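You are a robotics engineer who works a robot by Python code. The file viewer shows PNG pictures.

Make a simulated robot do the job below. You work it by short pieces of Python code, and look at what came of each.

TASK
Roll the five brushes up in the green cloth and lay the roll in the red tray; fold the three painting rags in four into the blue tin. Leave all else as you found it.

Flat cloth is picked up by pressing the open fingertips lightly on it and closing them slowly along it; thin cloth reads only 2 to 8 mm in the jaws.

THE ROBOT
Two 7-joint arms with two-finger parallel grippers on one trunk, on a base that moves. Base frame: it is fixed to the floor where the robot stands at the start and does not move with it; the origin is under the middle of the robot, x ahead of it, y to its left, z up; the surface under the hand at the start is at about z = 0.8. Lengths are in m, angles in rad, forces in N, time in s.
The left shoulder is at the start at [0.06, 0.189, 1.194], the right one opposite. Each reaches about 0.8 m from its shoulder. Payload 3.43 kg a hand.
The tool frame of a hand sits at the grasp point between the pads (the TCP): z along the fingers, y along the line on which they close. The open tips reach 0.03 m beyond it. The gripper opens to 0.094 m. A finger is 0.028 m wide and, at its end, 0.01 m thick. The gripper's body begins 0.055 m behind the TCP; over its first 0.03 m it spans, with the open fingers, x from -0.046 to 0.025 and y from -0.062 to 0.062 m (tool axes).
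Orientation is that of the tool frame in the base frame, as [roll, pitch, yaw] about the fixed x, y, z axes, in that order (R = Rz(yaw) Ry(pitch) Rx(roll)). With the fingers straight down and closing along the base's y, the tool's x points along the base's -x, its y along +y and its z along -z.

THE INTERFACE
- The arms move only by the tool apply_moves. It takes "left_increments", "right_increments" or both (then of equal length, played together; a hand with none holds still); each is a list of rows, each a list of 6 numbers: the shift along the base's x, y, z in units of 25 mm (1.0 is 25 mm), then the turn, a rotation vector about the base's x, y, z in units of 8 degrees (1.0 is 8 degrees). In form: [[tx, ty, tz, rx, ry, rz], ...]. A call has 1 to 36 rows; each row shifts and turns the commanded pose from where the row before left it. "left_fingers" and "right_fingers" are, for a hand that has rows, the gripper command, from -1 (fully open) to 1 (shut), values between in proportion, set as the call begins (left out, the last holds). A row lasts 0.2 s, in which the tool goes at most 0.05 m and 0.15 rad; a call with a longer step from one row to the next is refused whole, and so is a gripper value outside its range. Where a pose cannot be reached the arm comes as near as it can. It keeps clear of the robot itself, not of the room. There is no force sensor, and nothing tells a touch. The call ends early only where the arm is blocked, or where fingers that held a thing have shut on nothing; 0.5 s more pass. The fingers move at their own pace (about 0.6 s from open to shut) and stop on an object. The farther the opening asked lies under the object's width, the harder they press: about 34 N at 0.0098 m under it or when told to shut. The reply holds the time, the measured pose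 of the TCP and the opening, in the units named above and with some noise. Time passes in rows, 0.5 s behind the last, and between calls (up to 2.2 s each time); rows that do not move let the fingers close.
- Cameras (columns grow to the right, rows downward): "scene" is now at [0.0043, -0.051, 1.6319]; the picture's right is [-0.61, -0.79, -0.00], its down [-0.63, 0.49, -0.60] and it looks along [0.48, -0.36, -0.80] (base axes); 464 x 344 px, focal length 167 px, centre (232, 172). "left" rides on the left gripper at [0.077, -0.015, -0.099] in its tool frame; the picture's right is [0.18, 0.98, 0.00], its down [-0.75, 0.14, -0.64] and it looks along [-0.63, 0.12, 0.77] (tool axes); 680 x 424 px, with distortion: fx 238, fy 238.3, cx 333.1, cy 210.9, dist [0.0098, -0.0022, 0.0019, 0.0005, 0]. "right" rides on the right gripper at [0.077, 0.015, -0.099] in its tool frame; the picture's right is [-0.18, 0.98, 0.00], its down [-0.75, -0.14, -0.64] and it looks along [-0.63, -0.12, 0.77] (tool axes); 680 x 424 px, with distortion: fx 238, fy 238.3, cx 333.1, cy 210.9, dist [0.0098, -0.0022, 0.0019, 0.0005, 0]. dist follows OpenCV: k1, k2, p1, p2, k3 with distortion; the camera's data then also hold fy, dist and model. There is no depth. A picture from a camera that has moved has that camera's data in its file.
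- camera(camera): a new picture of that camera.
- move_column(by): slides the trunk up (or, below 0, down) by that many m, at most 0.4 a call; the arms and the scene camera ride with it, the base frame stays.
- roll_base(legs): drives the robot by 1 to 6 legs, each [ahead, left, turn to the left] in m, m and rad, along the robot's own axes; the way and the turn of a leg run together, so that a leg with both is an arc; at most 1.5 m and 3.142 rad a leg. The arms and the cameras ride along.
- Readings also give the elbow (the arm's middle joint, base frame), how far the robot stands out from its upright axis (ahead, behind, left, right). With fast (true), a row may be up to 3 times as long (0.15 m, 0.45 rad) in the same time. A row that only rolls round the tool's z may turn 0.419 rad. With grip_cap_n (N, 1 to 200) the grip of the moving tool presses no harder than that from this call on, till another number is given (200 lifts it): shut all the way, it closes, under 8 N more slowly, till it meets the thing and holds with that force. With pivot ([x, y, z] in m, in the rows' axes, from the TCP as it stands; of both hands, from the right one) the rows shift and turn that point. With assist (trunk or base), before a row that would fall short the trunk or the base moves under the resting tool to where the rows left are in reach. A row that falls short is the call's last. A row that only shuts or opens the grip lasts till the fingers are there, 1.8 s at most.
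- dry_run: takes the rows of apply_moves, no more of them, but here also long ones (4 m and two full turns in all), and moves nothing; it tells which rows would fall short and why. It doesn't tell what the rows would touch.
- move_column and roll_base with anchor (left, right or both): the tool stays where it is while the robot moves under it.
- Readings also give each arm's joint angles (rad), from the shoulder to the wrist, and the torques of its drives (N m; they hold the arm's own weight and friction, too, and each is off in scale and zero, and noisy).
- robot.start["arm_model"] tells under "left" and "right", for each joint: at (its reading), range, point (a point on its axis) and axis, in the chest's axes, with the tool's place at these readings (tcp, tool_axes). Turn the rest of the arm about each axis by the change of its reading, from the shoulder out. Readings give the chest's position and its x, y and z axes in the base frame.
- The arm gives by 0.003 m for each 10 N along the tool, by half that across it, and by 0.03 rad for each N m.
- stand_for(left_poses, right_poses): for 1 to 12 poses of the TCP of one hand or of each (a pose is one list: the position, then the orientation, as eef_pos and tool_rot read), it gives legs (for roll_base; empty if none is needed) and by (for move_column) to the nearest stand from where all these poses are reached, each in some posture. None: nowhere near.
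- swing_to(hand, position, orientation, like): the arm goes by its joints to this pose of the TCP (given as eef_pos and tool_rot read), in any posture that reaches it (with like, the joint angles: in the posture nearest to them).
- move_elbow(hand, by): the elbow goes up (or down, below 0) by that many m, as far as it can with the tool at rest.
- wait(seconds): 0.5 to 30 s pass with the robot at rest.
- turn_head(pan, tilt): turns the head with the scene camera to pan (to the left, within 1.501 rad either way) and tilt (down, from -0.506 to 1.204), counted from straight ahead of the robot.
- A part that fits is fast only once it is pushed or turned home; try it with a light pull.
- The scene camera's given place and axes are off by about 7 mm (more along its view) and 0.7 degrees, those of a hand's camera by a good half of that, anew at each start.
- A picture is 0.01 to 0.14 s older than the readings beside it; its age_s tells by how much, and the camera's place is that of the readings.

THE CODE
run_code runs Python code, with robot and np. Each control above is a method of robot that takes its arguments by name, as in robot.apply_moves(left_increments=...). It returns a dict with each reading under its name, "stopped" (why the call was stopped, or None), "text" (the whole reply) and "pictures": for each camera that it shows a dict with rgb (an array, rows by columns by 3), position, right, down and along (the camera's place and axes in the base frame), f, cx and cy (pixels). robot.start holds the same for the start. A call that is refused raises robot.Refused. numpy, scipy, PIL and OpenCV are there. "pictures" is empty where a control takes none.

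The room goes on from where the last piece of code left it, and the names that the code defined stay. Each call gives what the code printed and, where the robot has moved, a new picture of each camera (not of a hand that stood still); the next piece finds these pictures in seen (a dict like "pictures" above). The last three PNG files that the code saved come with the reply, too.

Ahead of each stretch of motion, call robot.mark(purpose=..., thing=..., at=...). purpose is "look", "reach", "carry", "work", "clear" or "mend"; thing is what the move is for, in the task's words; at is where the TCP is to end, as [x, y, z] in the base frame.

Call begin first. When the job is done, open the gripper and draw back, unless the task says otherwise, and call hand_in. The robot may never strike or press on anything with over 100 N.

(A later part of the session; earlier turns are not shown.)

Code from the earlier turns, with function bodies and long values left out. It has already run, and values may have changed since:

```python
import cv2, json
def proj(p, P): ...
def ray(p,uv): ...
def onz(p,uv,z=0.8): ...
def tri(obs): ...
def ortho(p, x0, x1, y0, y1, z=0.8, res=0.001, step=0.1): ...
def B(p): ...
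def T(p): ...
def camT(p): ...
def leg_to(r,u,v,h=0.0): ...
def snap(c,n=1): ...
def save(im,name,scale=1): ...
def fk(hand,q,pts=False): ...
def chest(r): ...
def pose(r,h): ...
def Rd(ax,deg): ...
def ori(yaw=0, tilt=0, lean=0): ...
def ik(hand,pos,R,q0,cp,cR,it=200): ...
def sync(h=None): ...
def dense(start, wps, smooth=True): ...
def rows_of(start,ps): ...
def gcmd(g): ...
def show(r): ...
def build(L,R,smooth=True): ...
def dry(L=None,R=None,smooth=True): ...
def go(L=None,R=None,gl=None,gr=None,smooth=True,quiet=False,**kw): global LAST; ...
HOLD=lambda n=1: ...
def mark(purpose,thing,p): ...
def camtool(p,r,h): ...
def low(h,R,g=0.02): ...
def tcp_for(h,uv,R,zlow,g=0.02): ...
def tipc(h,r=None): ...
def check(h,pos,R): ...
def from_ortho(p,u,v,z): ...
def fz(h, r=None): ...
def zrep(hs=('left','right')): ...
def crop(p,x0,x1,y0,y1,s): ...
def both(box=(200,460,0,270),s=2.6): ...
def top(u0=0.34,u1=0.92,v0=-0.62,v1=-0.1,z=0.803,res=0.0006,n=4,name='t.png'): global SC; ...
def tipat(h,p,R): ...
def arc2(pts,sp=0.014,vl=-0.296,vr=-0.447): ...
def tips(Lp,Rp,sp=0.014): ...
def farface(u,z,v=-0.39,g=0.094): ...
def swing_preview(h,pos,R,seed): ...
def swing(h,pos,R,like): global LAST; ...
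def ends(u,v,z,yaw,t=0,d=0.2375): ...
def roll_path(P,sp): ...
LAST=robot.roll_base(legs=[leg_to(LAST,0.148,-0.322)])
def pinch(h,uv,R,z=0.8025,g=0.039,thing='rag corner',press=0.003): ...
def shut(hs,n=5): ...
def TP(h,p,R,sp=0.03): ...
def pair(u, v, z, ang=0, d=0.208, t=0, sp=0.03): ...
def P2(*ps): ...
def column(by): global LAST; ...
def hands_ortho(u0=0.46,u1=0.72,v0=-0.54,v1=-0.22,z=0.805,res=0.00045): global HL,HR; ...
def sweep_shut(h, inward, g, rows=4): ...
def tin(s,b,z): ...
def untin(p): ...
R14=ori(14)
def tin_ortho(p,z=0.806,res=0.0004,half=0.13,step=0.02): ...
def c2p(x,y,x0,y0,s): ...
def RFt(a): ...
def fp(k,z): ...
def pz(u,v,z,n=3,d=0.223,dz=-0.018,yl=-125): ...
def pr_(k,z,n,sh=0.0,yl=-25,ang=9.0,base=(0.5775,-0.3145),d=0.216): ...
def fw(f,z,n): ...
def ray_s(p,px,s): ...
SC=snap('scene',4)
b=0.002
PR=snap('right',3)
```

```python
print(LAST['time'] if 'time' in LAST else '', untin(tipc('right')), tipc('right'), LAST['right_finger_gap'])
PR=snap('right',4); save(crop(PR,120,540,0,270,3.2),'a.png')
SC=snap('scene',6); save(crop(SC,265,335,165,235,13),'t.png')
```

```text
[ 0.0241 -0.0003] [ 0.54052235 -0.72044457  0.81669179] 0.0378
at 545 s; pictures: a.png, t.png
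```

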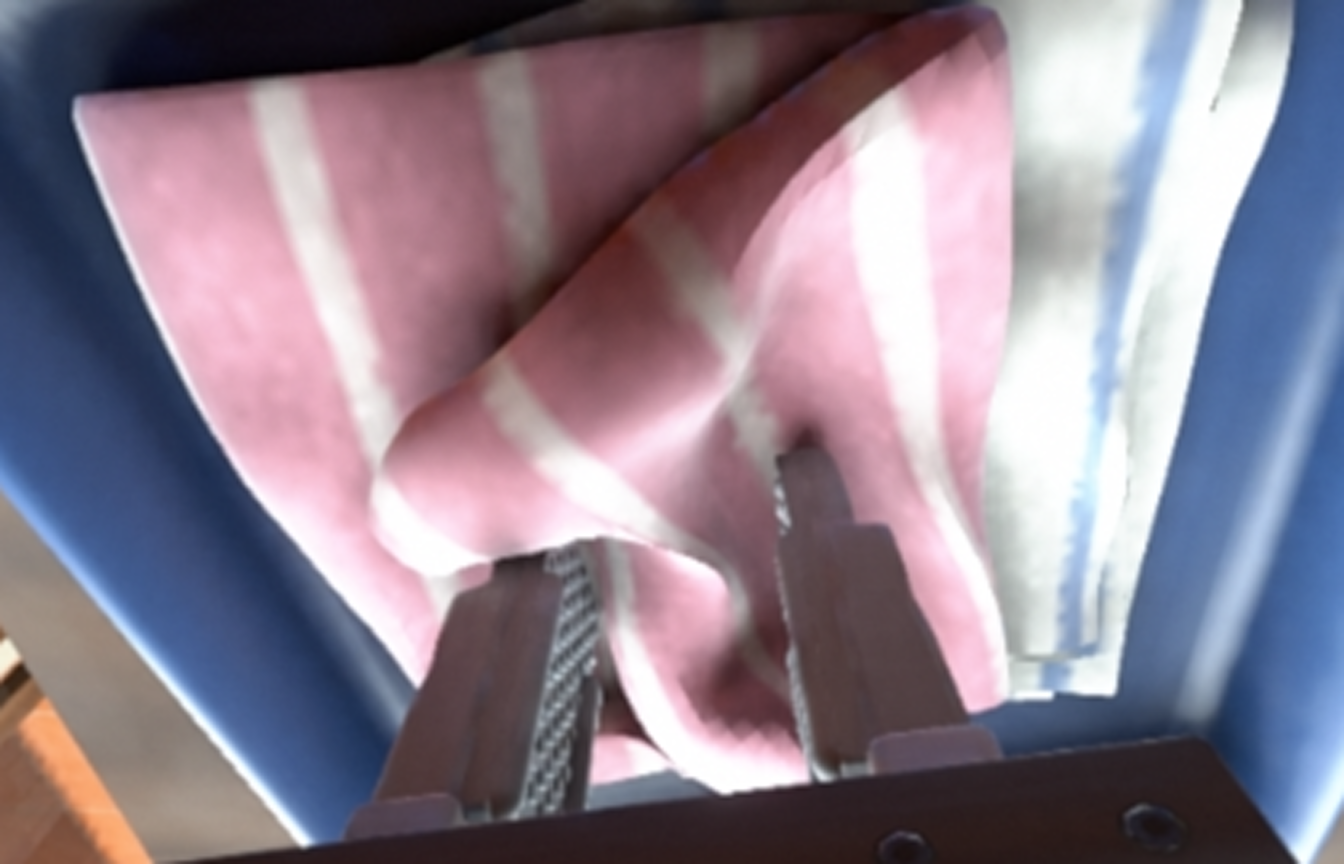

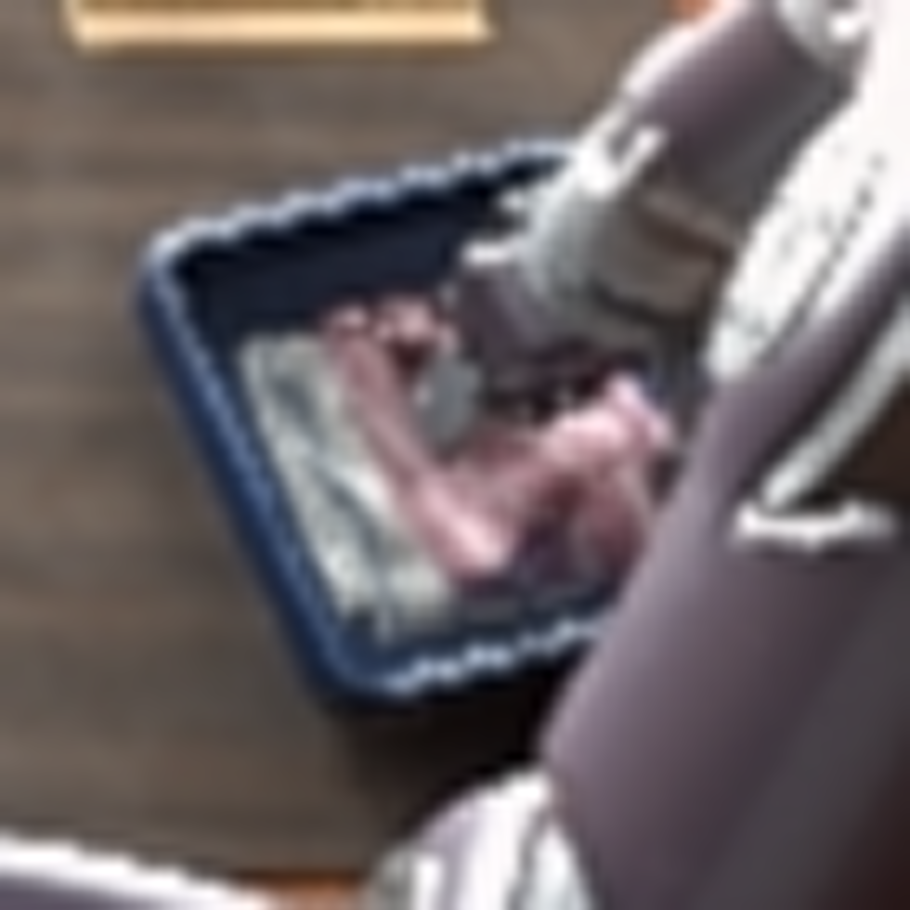

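```python
b=0.002
mark('clear','pink rag',tin(0.026,b,0.88))
go(R=[TP('right',tin(0.026,b,0.8155),R14,2)],gr=0.064,quiet=True)
PR0=snap('right',2)
go(R=[TP('right',tin(0.026,b,0.84),R14,0.01),TP('right',tin(0.022,b+0.004,0.885),R14,0.015)])
PR=snap('right',3); save(np.hstack([crop(PR0,120,540,0,270,2.2),crop(PR,120,540,0,270,2.2)]),'a.png'); save(tin_ortho(PR,0.818),'b.png')
SC=snap('scene',6); save(crop(SC,265,335,165,235,13),'t.png')
```

```text
t=547.7 stop=None
 left p=[ 0.6216 -0.2056  0.892 ] err=[-1.3 -0.5  1. ] rot_err=0.006 gap=0.0338 q=[-0.16  1.02  0.28  1.51 -0.01  0.33 -1.66]
 right p=[ 0.5492 -0.7174  0.9149] err=[-2.3 -1.2  1.6] rot_err=0.004 gap=0.0637 q=[ 0.54  0.68  0.77  1.3   0.01  0.39 -0.79]
at 548 s; pictures: scene, right, a.png, b.png, t.png
```

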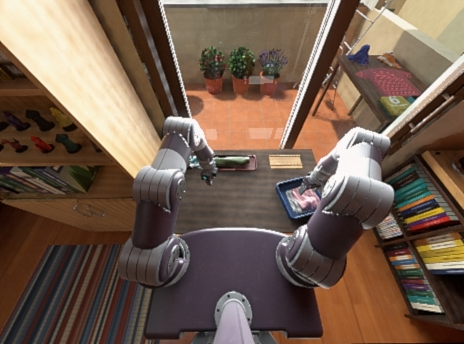

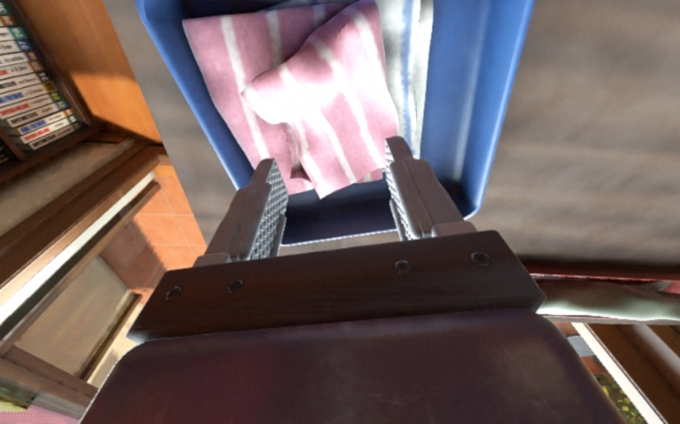

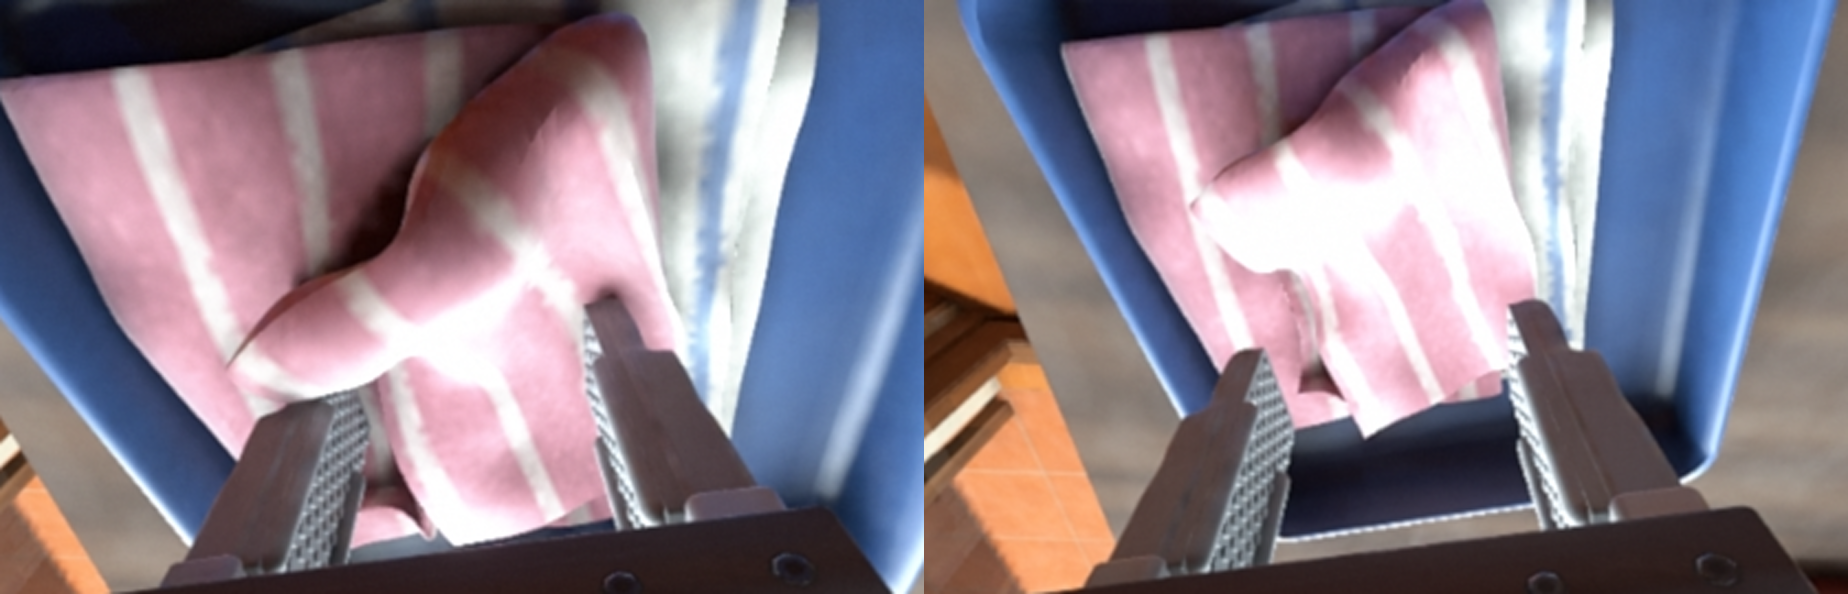

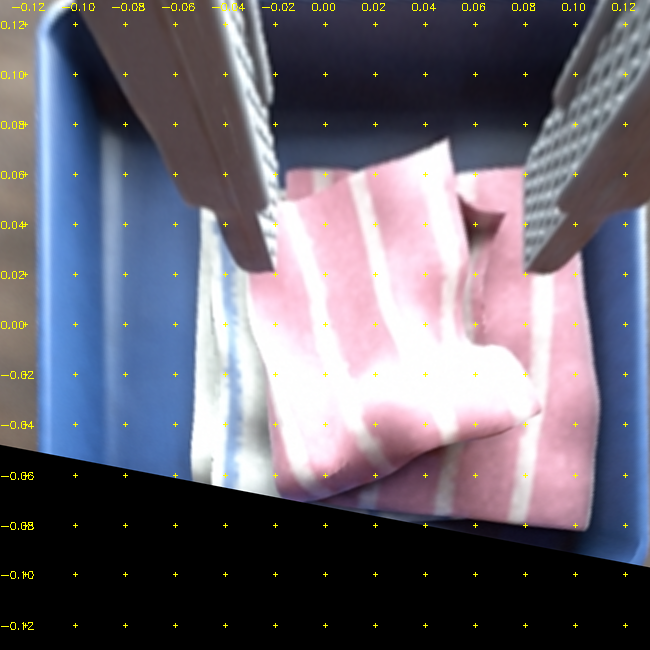

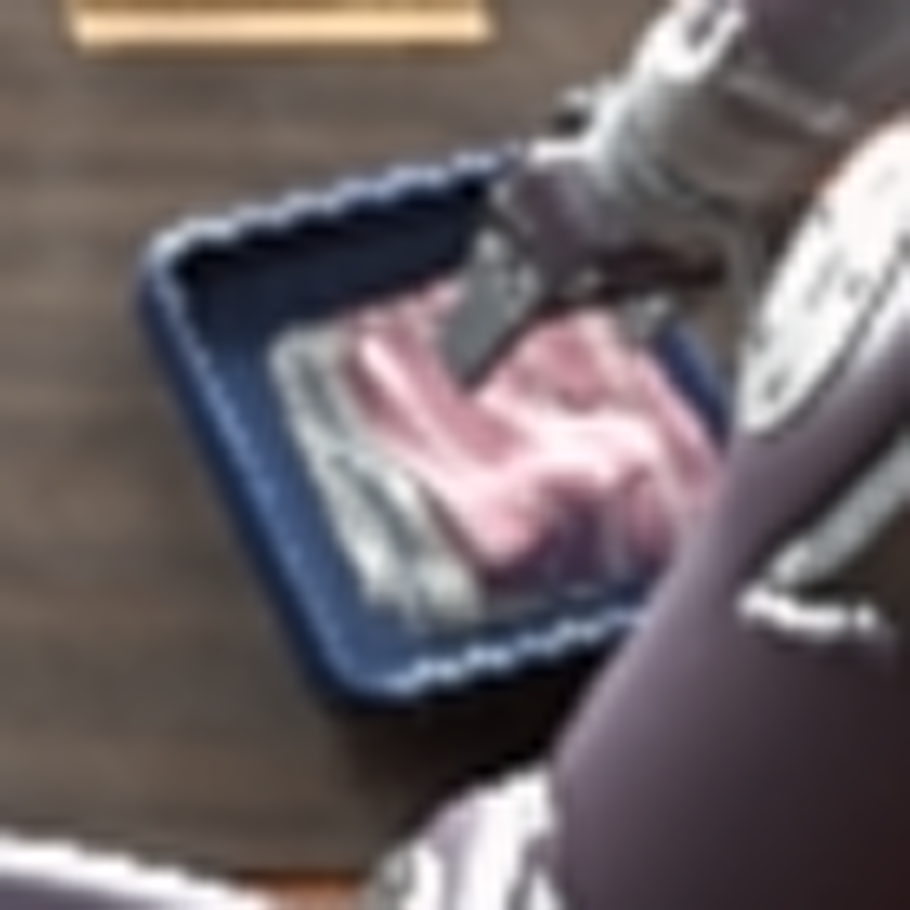

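```python
PR=snap('right',8)
im=crop(PR,190,410,0,215,5.5)
g=(255*(im/255.)**1.8).astype(np.uint8)
save(g,'a.png')
print(np.r_[untin(PR['position']),PR['position'][2]])
```

```text
[ 0.0092 -0.0685  1.0143]
at 548 s; pictures: a.png
```

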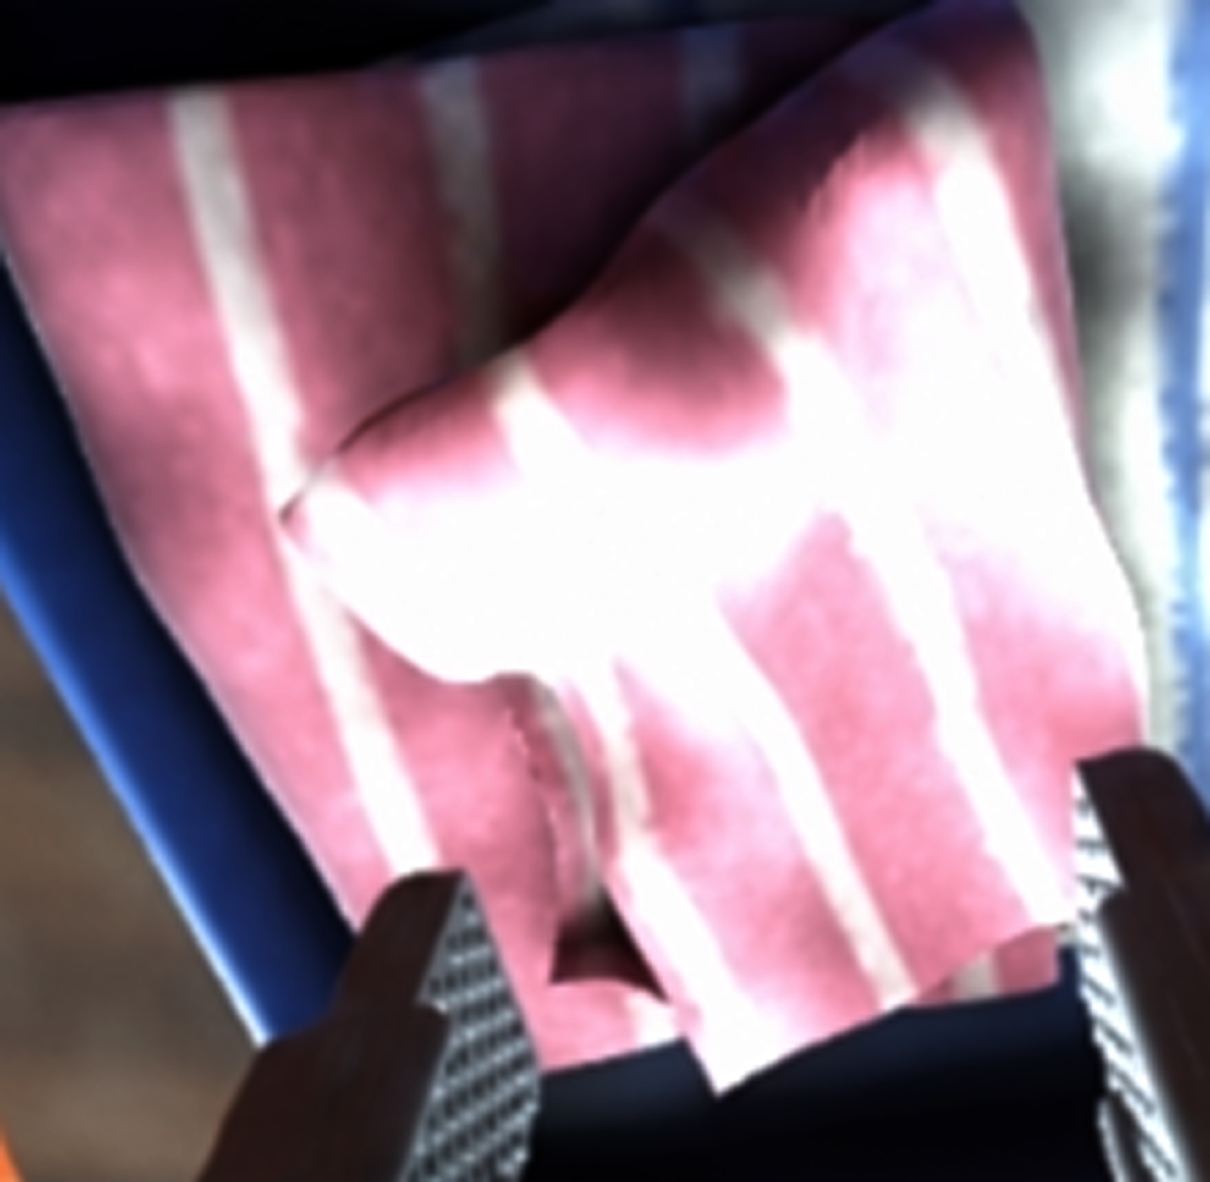

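```python
R104=ori(104)
print(check('right',tipat('right',tin(0.06,-0.03,0.875),R104),R104))
mark('mend','pink rag',tin(0.06,-0.03,0.875))
go(R=[TP('right',tin(0.04,-0.012,0.885),ori(59),6),TP('right',tin(0.06,-0.03,0.875),R104,6)],gr=0.045)
PR2=snap('right',6)
save(np.hstack([tin_ortho(PR2,0.818),crop(PR2,190,520,0,260,2.5)]),'a.png')
print(np.r_[untin(PR2['position']),PR2['position'][2]])
```

```text
(array([ 0.66,  0.72,  0.77,  1.28,  0.  ,  0.37, -2.48]), np.float64(0.0002))
t=550.7 stop=None
 left p=[ 0.6217 -0.2056  0.892 ] err=[-1.2 -0.5  1. ] rot_err=0.006 gap=0.0338 q=[-0.16  1.02  0.28  1.51 -0.01  0.33 -1.66]
 right p=[ 0.5168 -0.7582  0.9043] err=[-2.9 -1.   1. ] rot_err=0.007 gap=0.0446 q=[ 0.66  0.7   0.78  1.3  -0.    0.35 -2.48]
[ 0.1321 -0.0468  1.004 ]
at 551 s; pictures: scene, right, a.png
```

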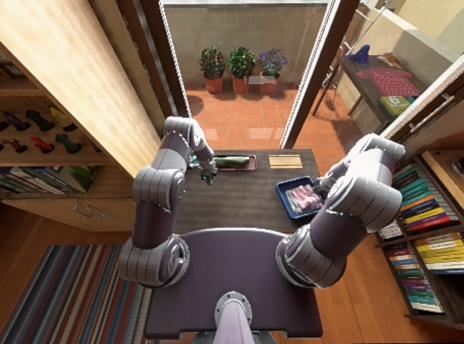

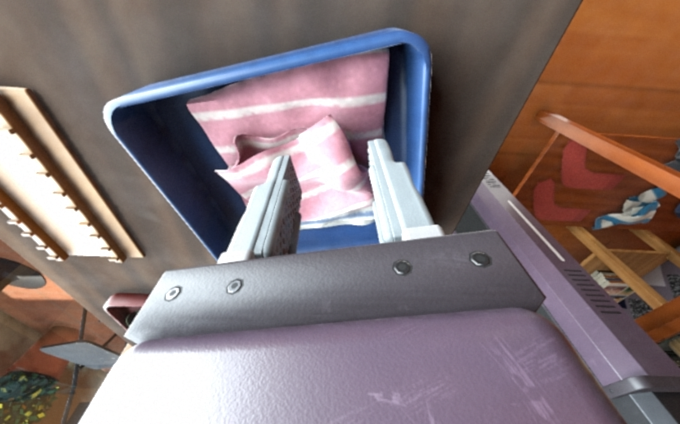

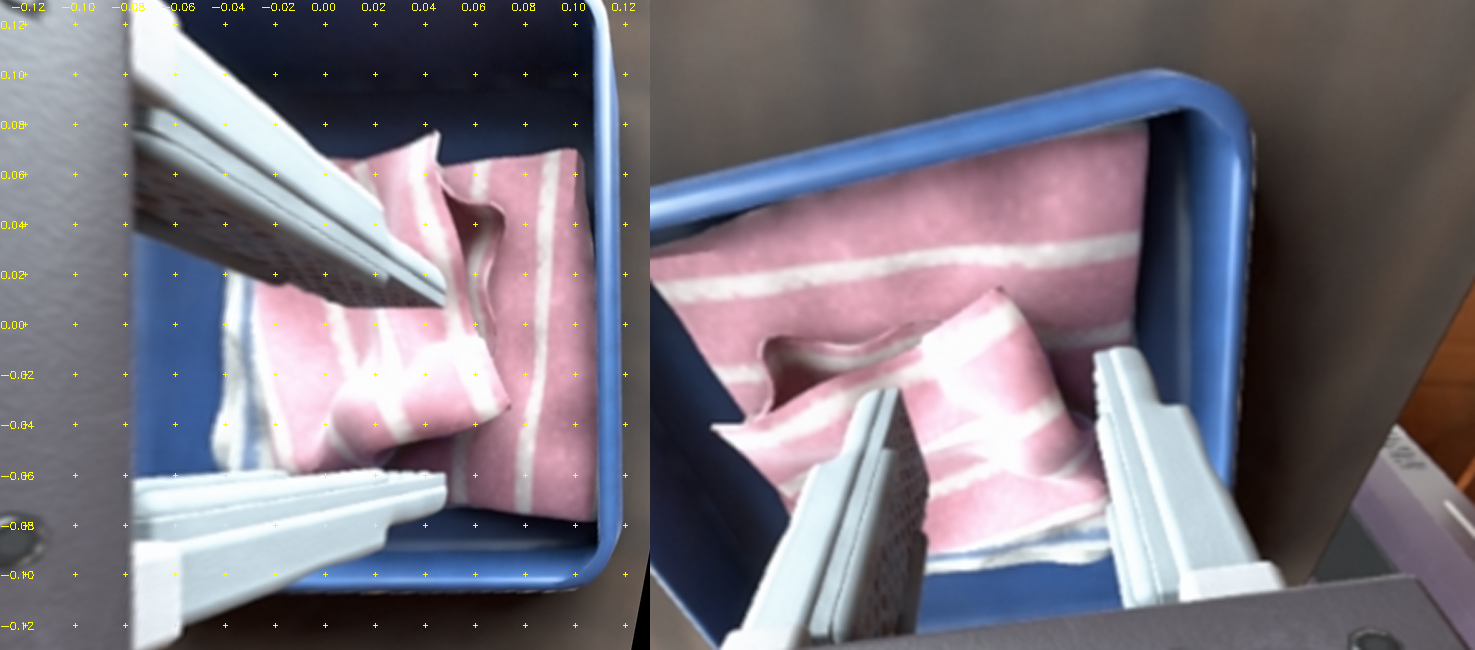

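```python
im=crop(PR2,200,400,80,230,7); save((255*(im/255.)**1.8).astype(np.uint8),'a.png')
def tt(obs):
    X,e=tri(obs); return np.round(np.r_[untin(X),X[2]],4),e
print('tip',tt([(PR,c2p(282,518,190,0,5.5)),(PR2,c2p(1000-650,288,190,0,2.5))]))
print('ridge far',tt([(PR,c2p(720,1095,190,0,5.5)),(PR2,c2p(711-650,428,190,0,2.5))]))
print('far corner',tt([(PR,c2p(553,982,190,0,5.5)),(PR2,c2p(765-650,342,190,0,2.5))]))
```

```text
tip (array([ 0.0792, -0.0357,  0.8348]), [array([1.1, 2.2]), array([ 2. , -0.8])])
ridge far (array([0.0473, 0.0727, 0.823 ]), [array([0.3, 1.5]), array([ 1.6, -0.8])])
far corner (array([0.0711, 0.0441, 0.8193]), [array([0. , 0.1]), array([ 0.1, -0. ])])
at 551 s; pictures: a.png
```

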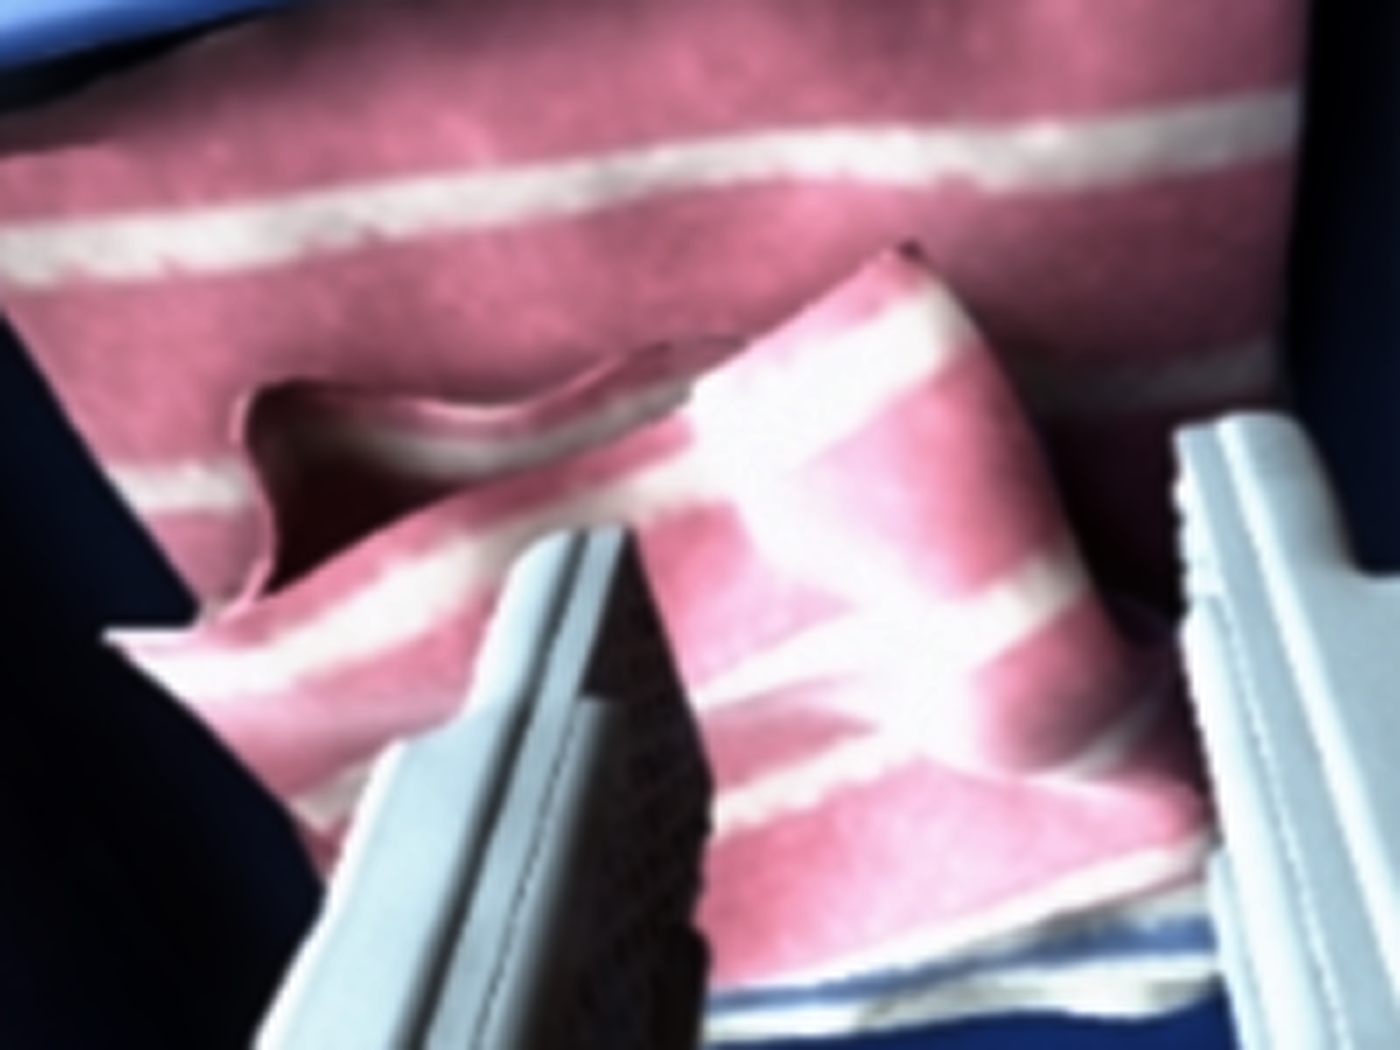

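```python
b=-0.004
mark('mend','pink rag',tin(-0.043,b,0.814))
go(R=[TP('right',tin(0.01,b-0.005,0.866),R104,0.018),TP('right',tin(-0.012,b,0.84),R104,0.012),TP('right',tin(-0.012,b,0.8138),R104,0.008)],gr=0.066,quiet=True)
zrep(['right'])
go(R=[TP('right',tin(-0.043,b,0.8138),R104,0.008)],quiet=True)
zrep(['right'])
PR2=snap('right',3)
go(R=[TP('right',tin(-0.043,b,0.835),R104,0.01),TP('right',tin(-0.01,b,0.875),ori(67),5),TP('right',tin(0.03,0.01,0.875),ori(30),5)],gr=0.066)
PR=snap('right',6)
save(np.hstack([tin_ortho(PR2,0.818),tin_ortho(PR,0.818)]),'a.png')
im=crop(PR,180,460,0,230,4.5); save((255*(im/255.)**1.6).astype(np.uint8),'b.png')
```

```text
right low cmd 0.8138 meas 0.8161 (array([-0.36, -0.24, -0.09]), array([-11.41,  -5.85,  -1.03]))
right low cmd 0.8138 meas 0.8165 (array([-0.34, -0.23, -0.07]), array([-10.36,  -6.43,  -1.23]))
t=557.9 stop=None
 left p=[ 0.6216 -0.2058  0.892 ] err=[-1.3 -0.6  1. ] rot_err=0.006 gap=0.0338 q=[-0.16  1.02  0.28  1.51 -0.01  0.32 -1.66]
 right p=[ 0.5547 -0.7223  0.9044] err=[-2.2 -0.8  1.1] rot_err=0.005 gap=0.0659 q=[ 0.54  0.75  0.73  1.27 -0.    0.39 -1.06]
at 558 s; pictures: scene, right, a.png, b.png
```

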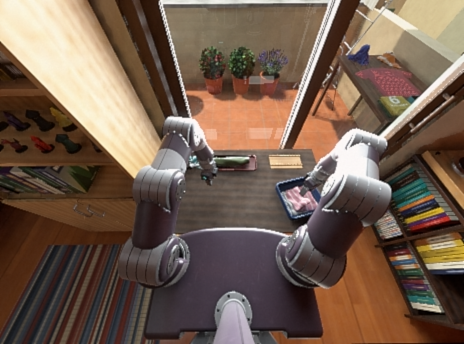

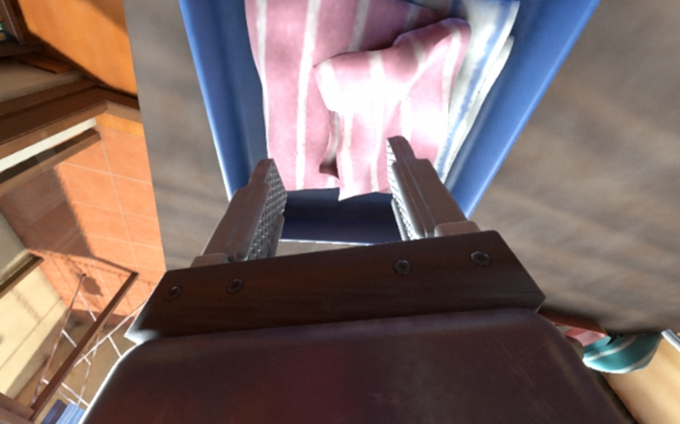

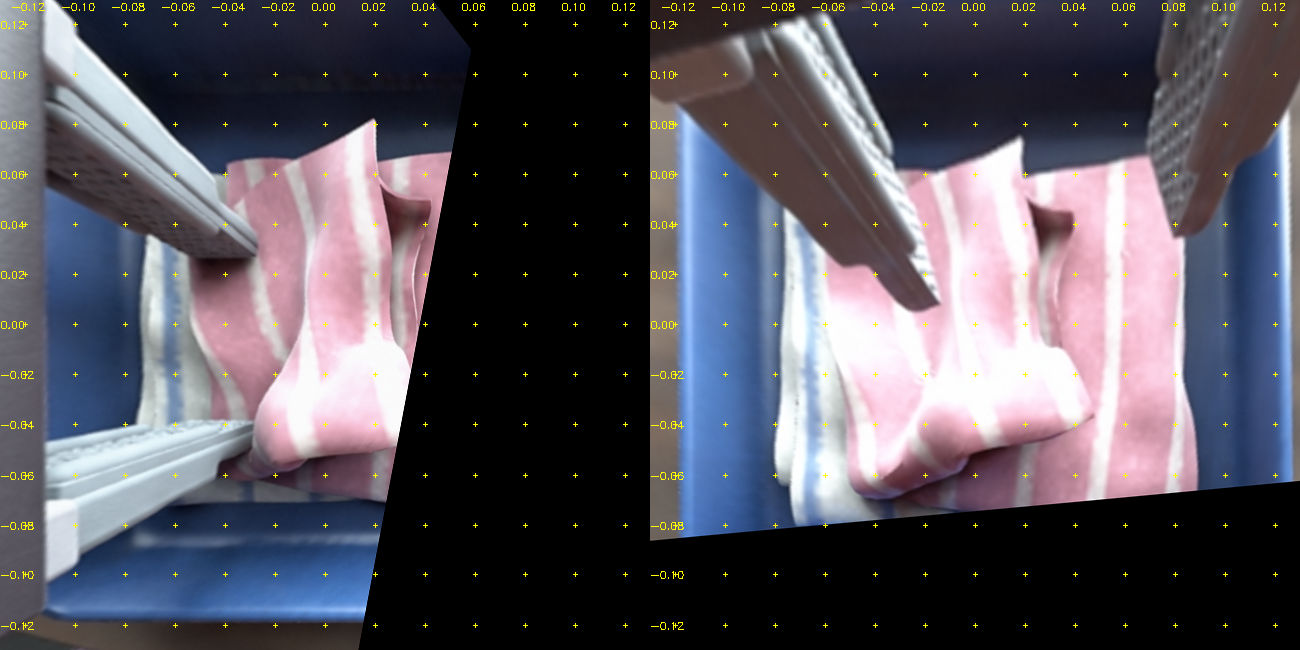

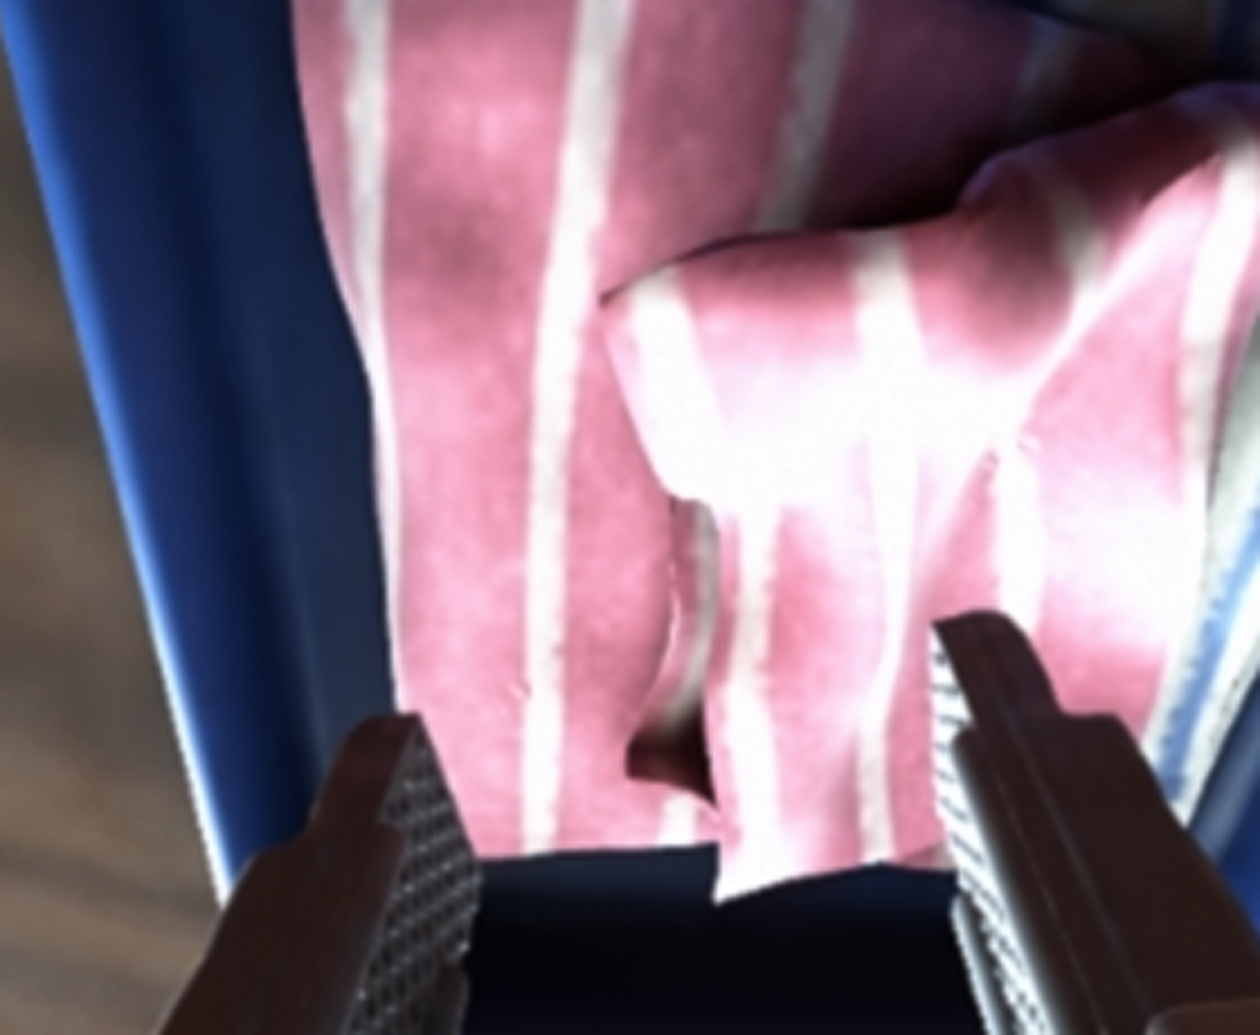

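```python
R20=ori(20)
mark('mend','pink rag',tin(0.025,0.01,0.816))
go(R=[TP('right',tin(0.026,0.011,0.845),R20,0.012),TP('right',tin(0.025,0.011,0.8158),R20,0.008)],gr=0.042)
zrep(['right'])
PR=snap('right',4)
im=crop(PR,180,460,0,260,4.0); save((255*(im/255.)**1.4).astype(np.uint8),'b.png')
```

```text
t=559.7 stop=None
 left p=[ 0.6217 -0.2057  0.892 ] err=[-1.2 -0.6  1. ] rot_err=0.006 gap=0.0338 q=[-0.16  1.02  0.28  1.51 -0.01  0.32 -1.66]
 right p=[ 0.5551 -0.7187  0.8459] err=[-1.8 -1.3  1.8] rot_err=0.007 gap=0.0418 q=[ 0.53  0.93  0.73  1.15  0.    0.33 -0.89]
right low cmd 0.8158 meas 0.8175 (array([-0.4 , -0.28, -0.12]), array([-13.41,  -7.12,  -1.85]))
at 560 s; pictures: scene, right, b.png
```

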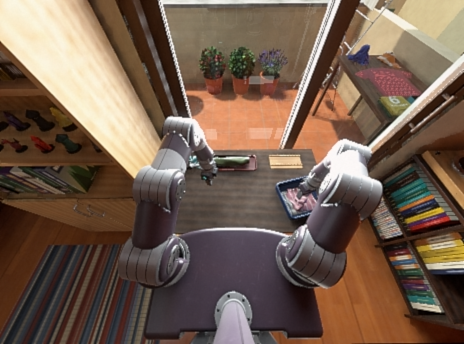

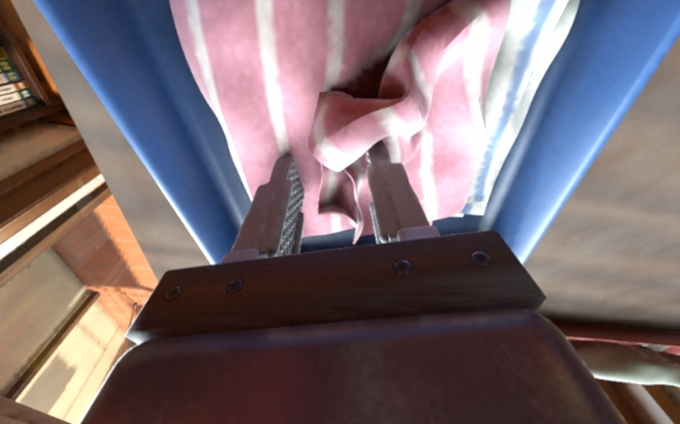

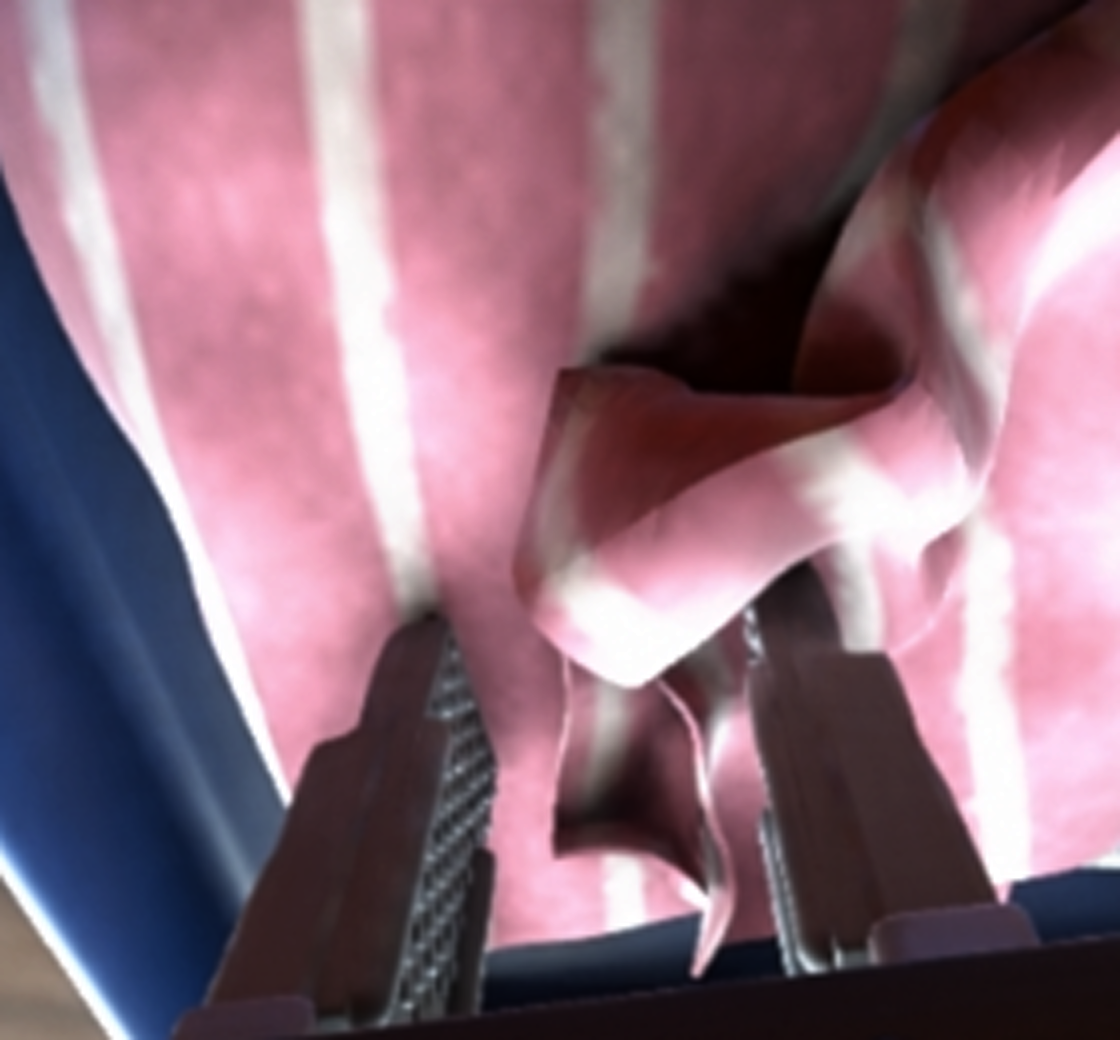

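```python
mark('mend','pink rag',tin(0.013,0.010,0.818))
go(R=[TP('right',tin(0.023,0.011,0.8182),R20,1),TP('right',tin(0.013,0.010,0.8182),R20,5)]+HOLD(4),gr=0.0,grip_cap_n=7.5,smooth=False,quiet=True); print(LAST['right_finger_gap'])
go(R=HOLD(1),gr=0.0,grip_cap_n=25)
PR=snap('right',4)
im=crop(PR,180,460,0,260,4.0); save((255*(im/255.)**1.4).astype(np.uint8),'b.png')
```

```text
0.0079
t=562.8 stop=None
 left p=[ 0.6214 -0.2053  0.892 ] err=[-1.5 -0.2  1. ] rot_err=0.005 gap=0.0338 q=[-0.16  1.02  0.28  1.51 -0.01  0.33 -1.66]
 right p=[ 0.5517 -0.7072  0.8496] err=[-1.3 -1.2  3.1] rot_err=0.005 gap=0.0032 q=[ 0.51  0.9   0.75  1.19 -0.01  0.31 -0.86]
at 563 s; pictures: scene, right, b.png
```

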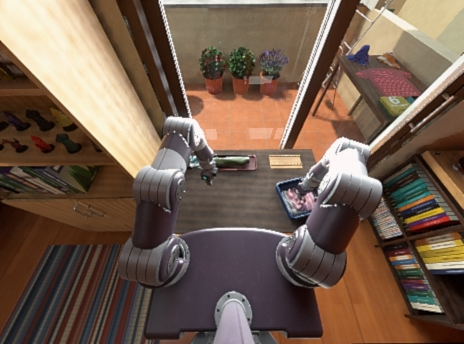

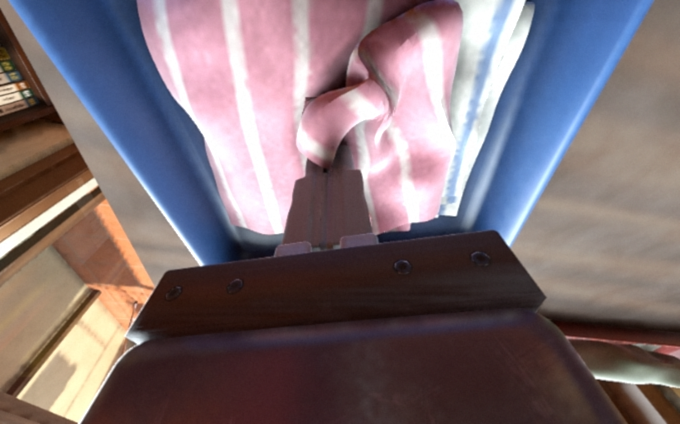

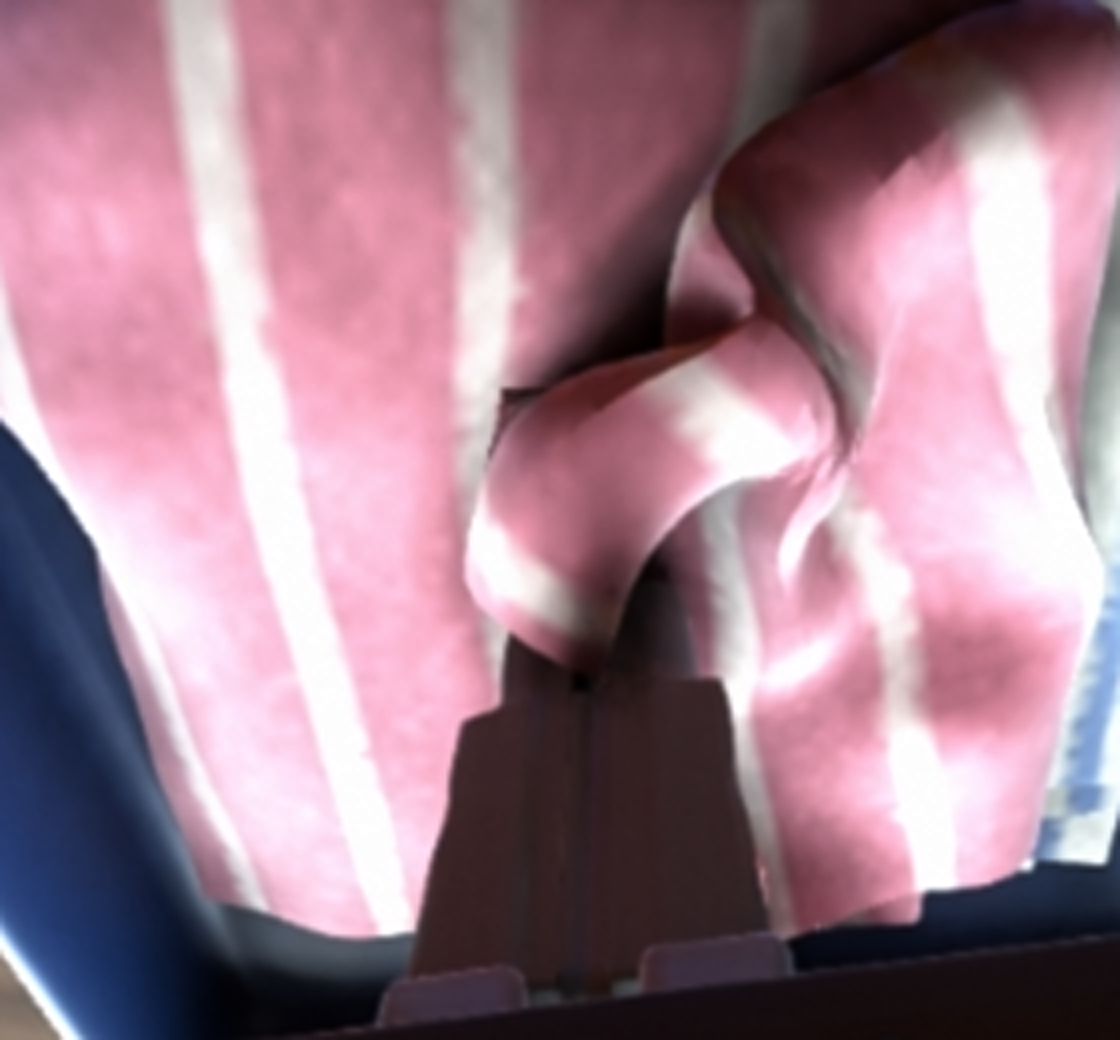

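```python
mark('mend','pink rag',tin(0.05,0.0,0.862))
go(R=[TP('right',tin(0.018,0.009,0.84),R20,0.008),TP('right',tin(0.03,0.005,0.862),ori(15),0.008),TP('right',tin(0.05,0.0,0.862),ori(10),0.008)])
PR=snap('right',4)
im=crop(PR,180,500,0,260,3.0); save(np.hstack([cv2.resize(tin_ortho(PR,0.818),(780,780)),(255*(im/255.)**1.4).astype(np.uint8)]),'b.png')
SC=snap('scene',6); save(crop(SC,265,335,165,235,13),'t.png')
```

```text
t=565.2 stop=None
 left p=[ 0.6217 -0.2059  0.8921] err=[-1.2 -0.7  1.1] rot_err=0.006 gap=0.0338 q=[-0.16  1.02  0.28  1.51 -0.01  0.32 -1.66]
 right p=[ 0.5501 -0.7462  0.8913] err=[-2.3 -1.   1. ] rot_err=0.006 gap=0.0032 q=[ 0.6   0.82  0.7   1.22  0.    0.4  -0.78]
at 565 s; pictures: scene, right, b.png, t.png
```

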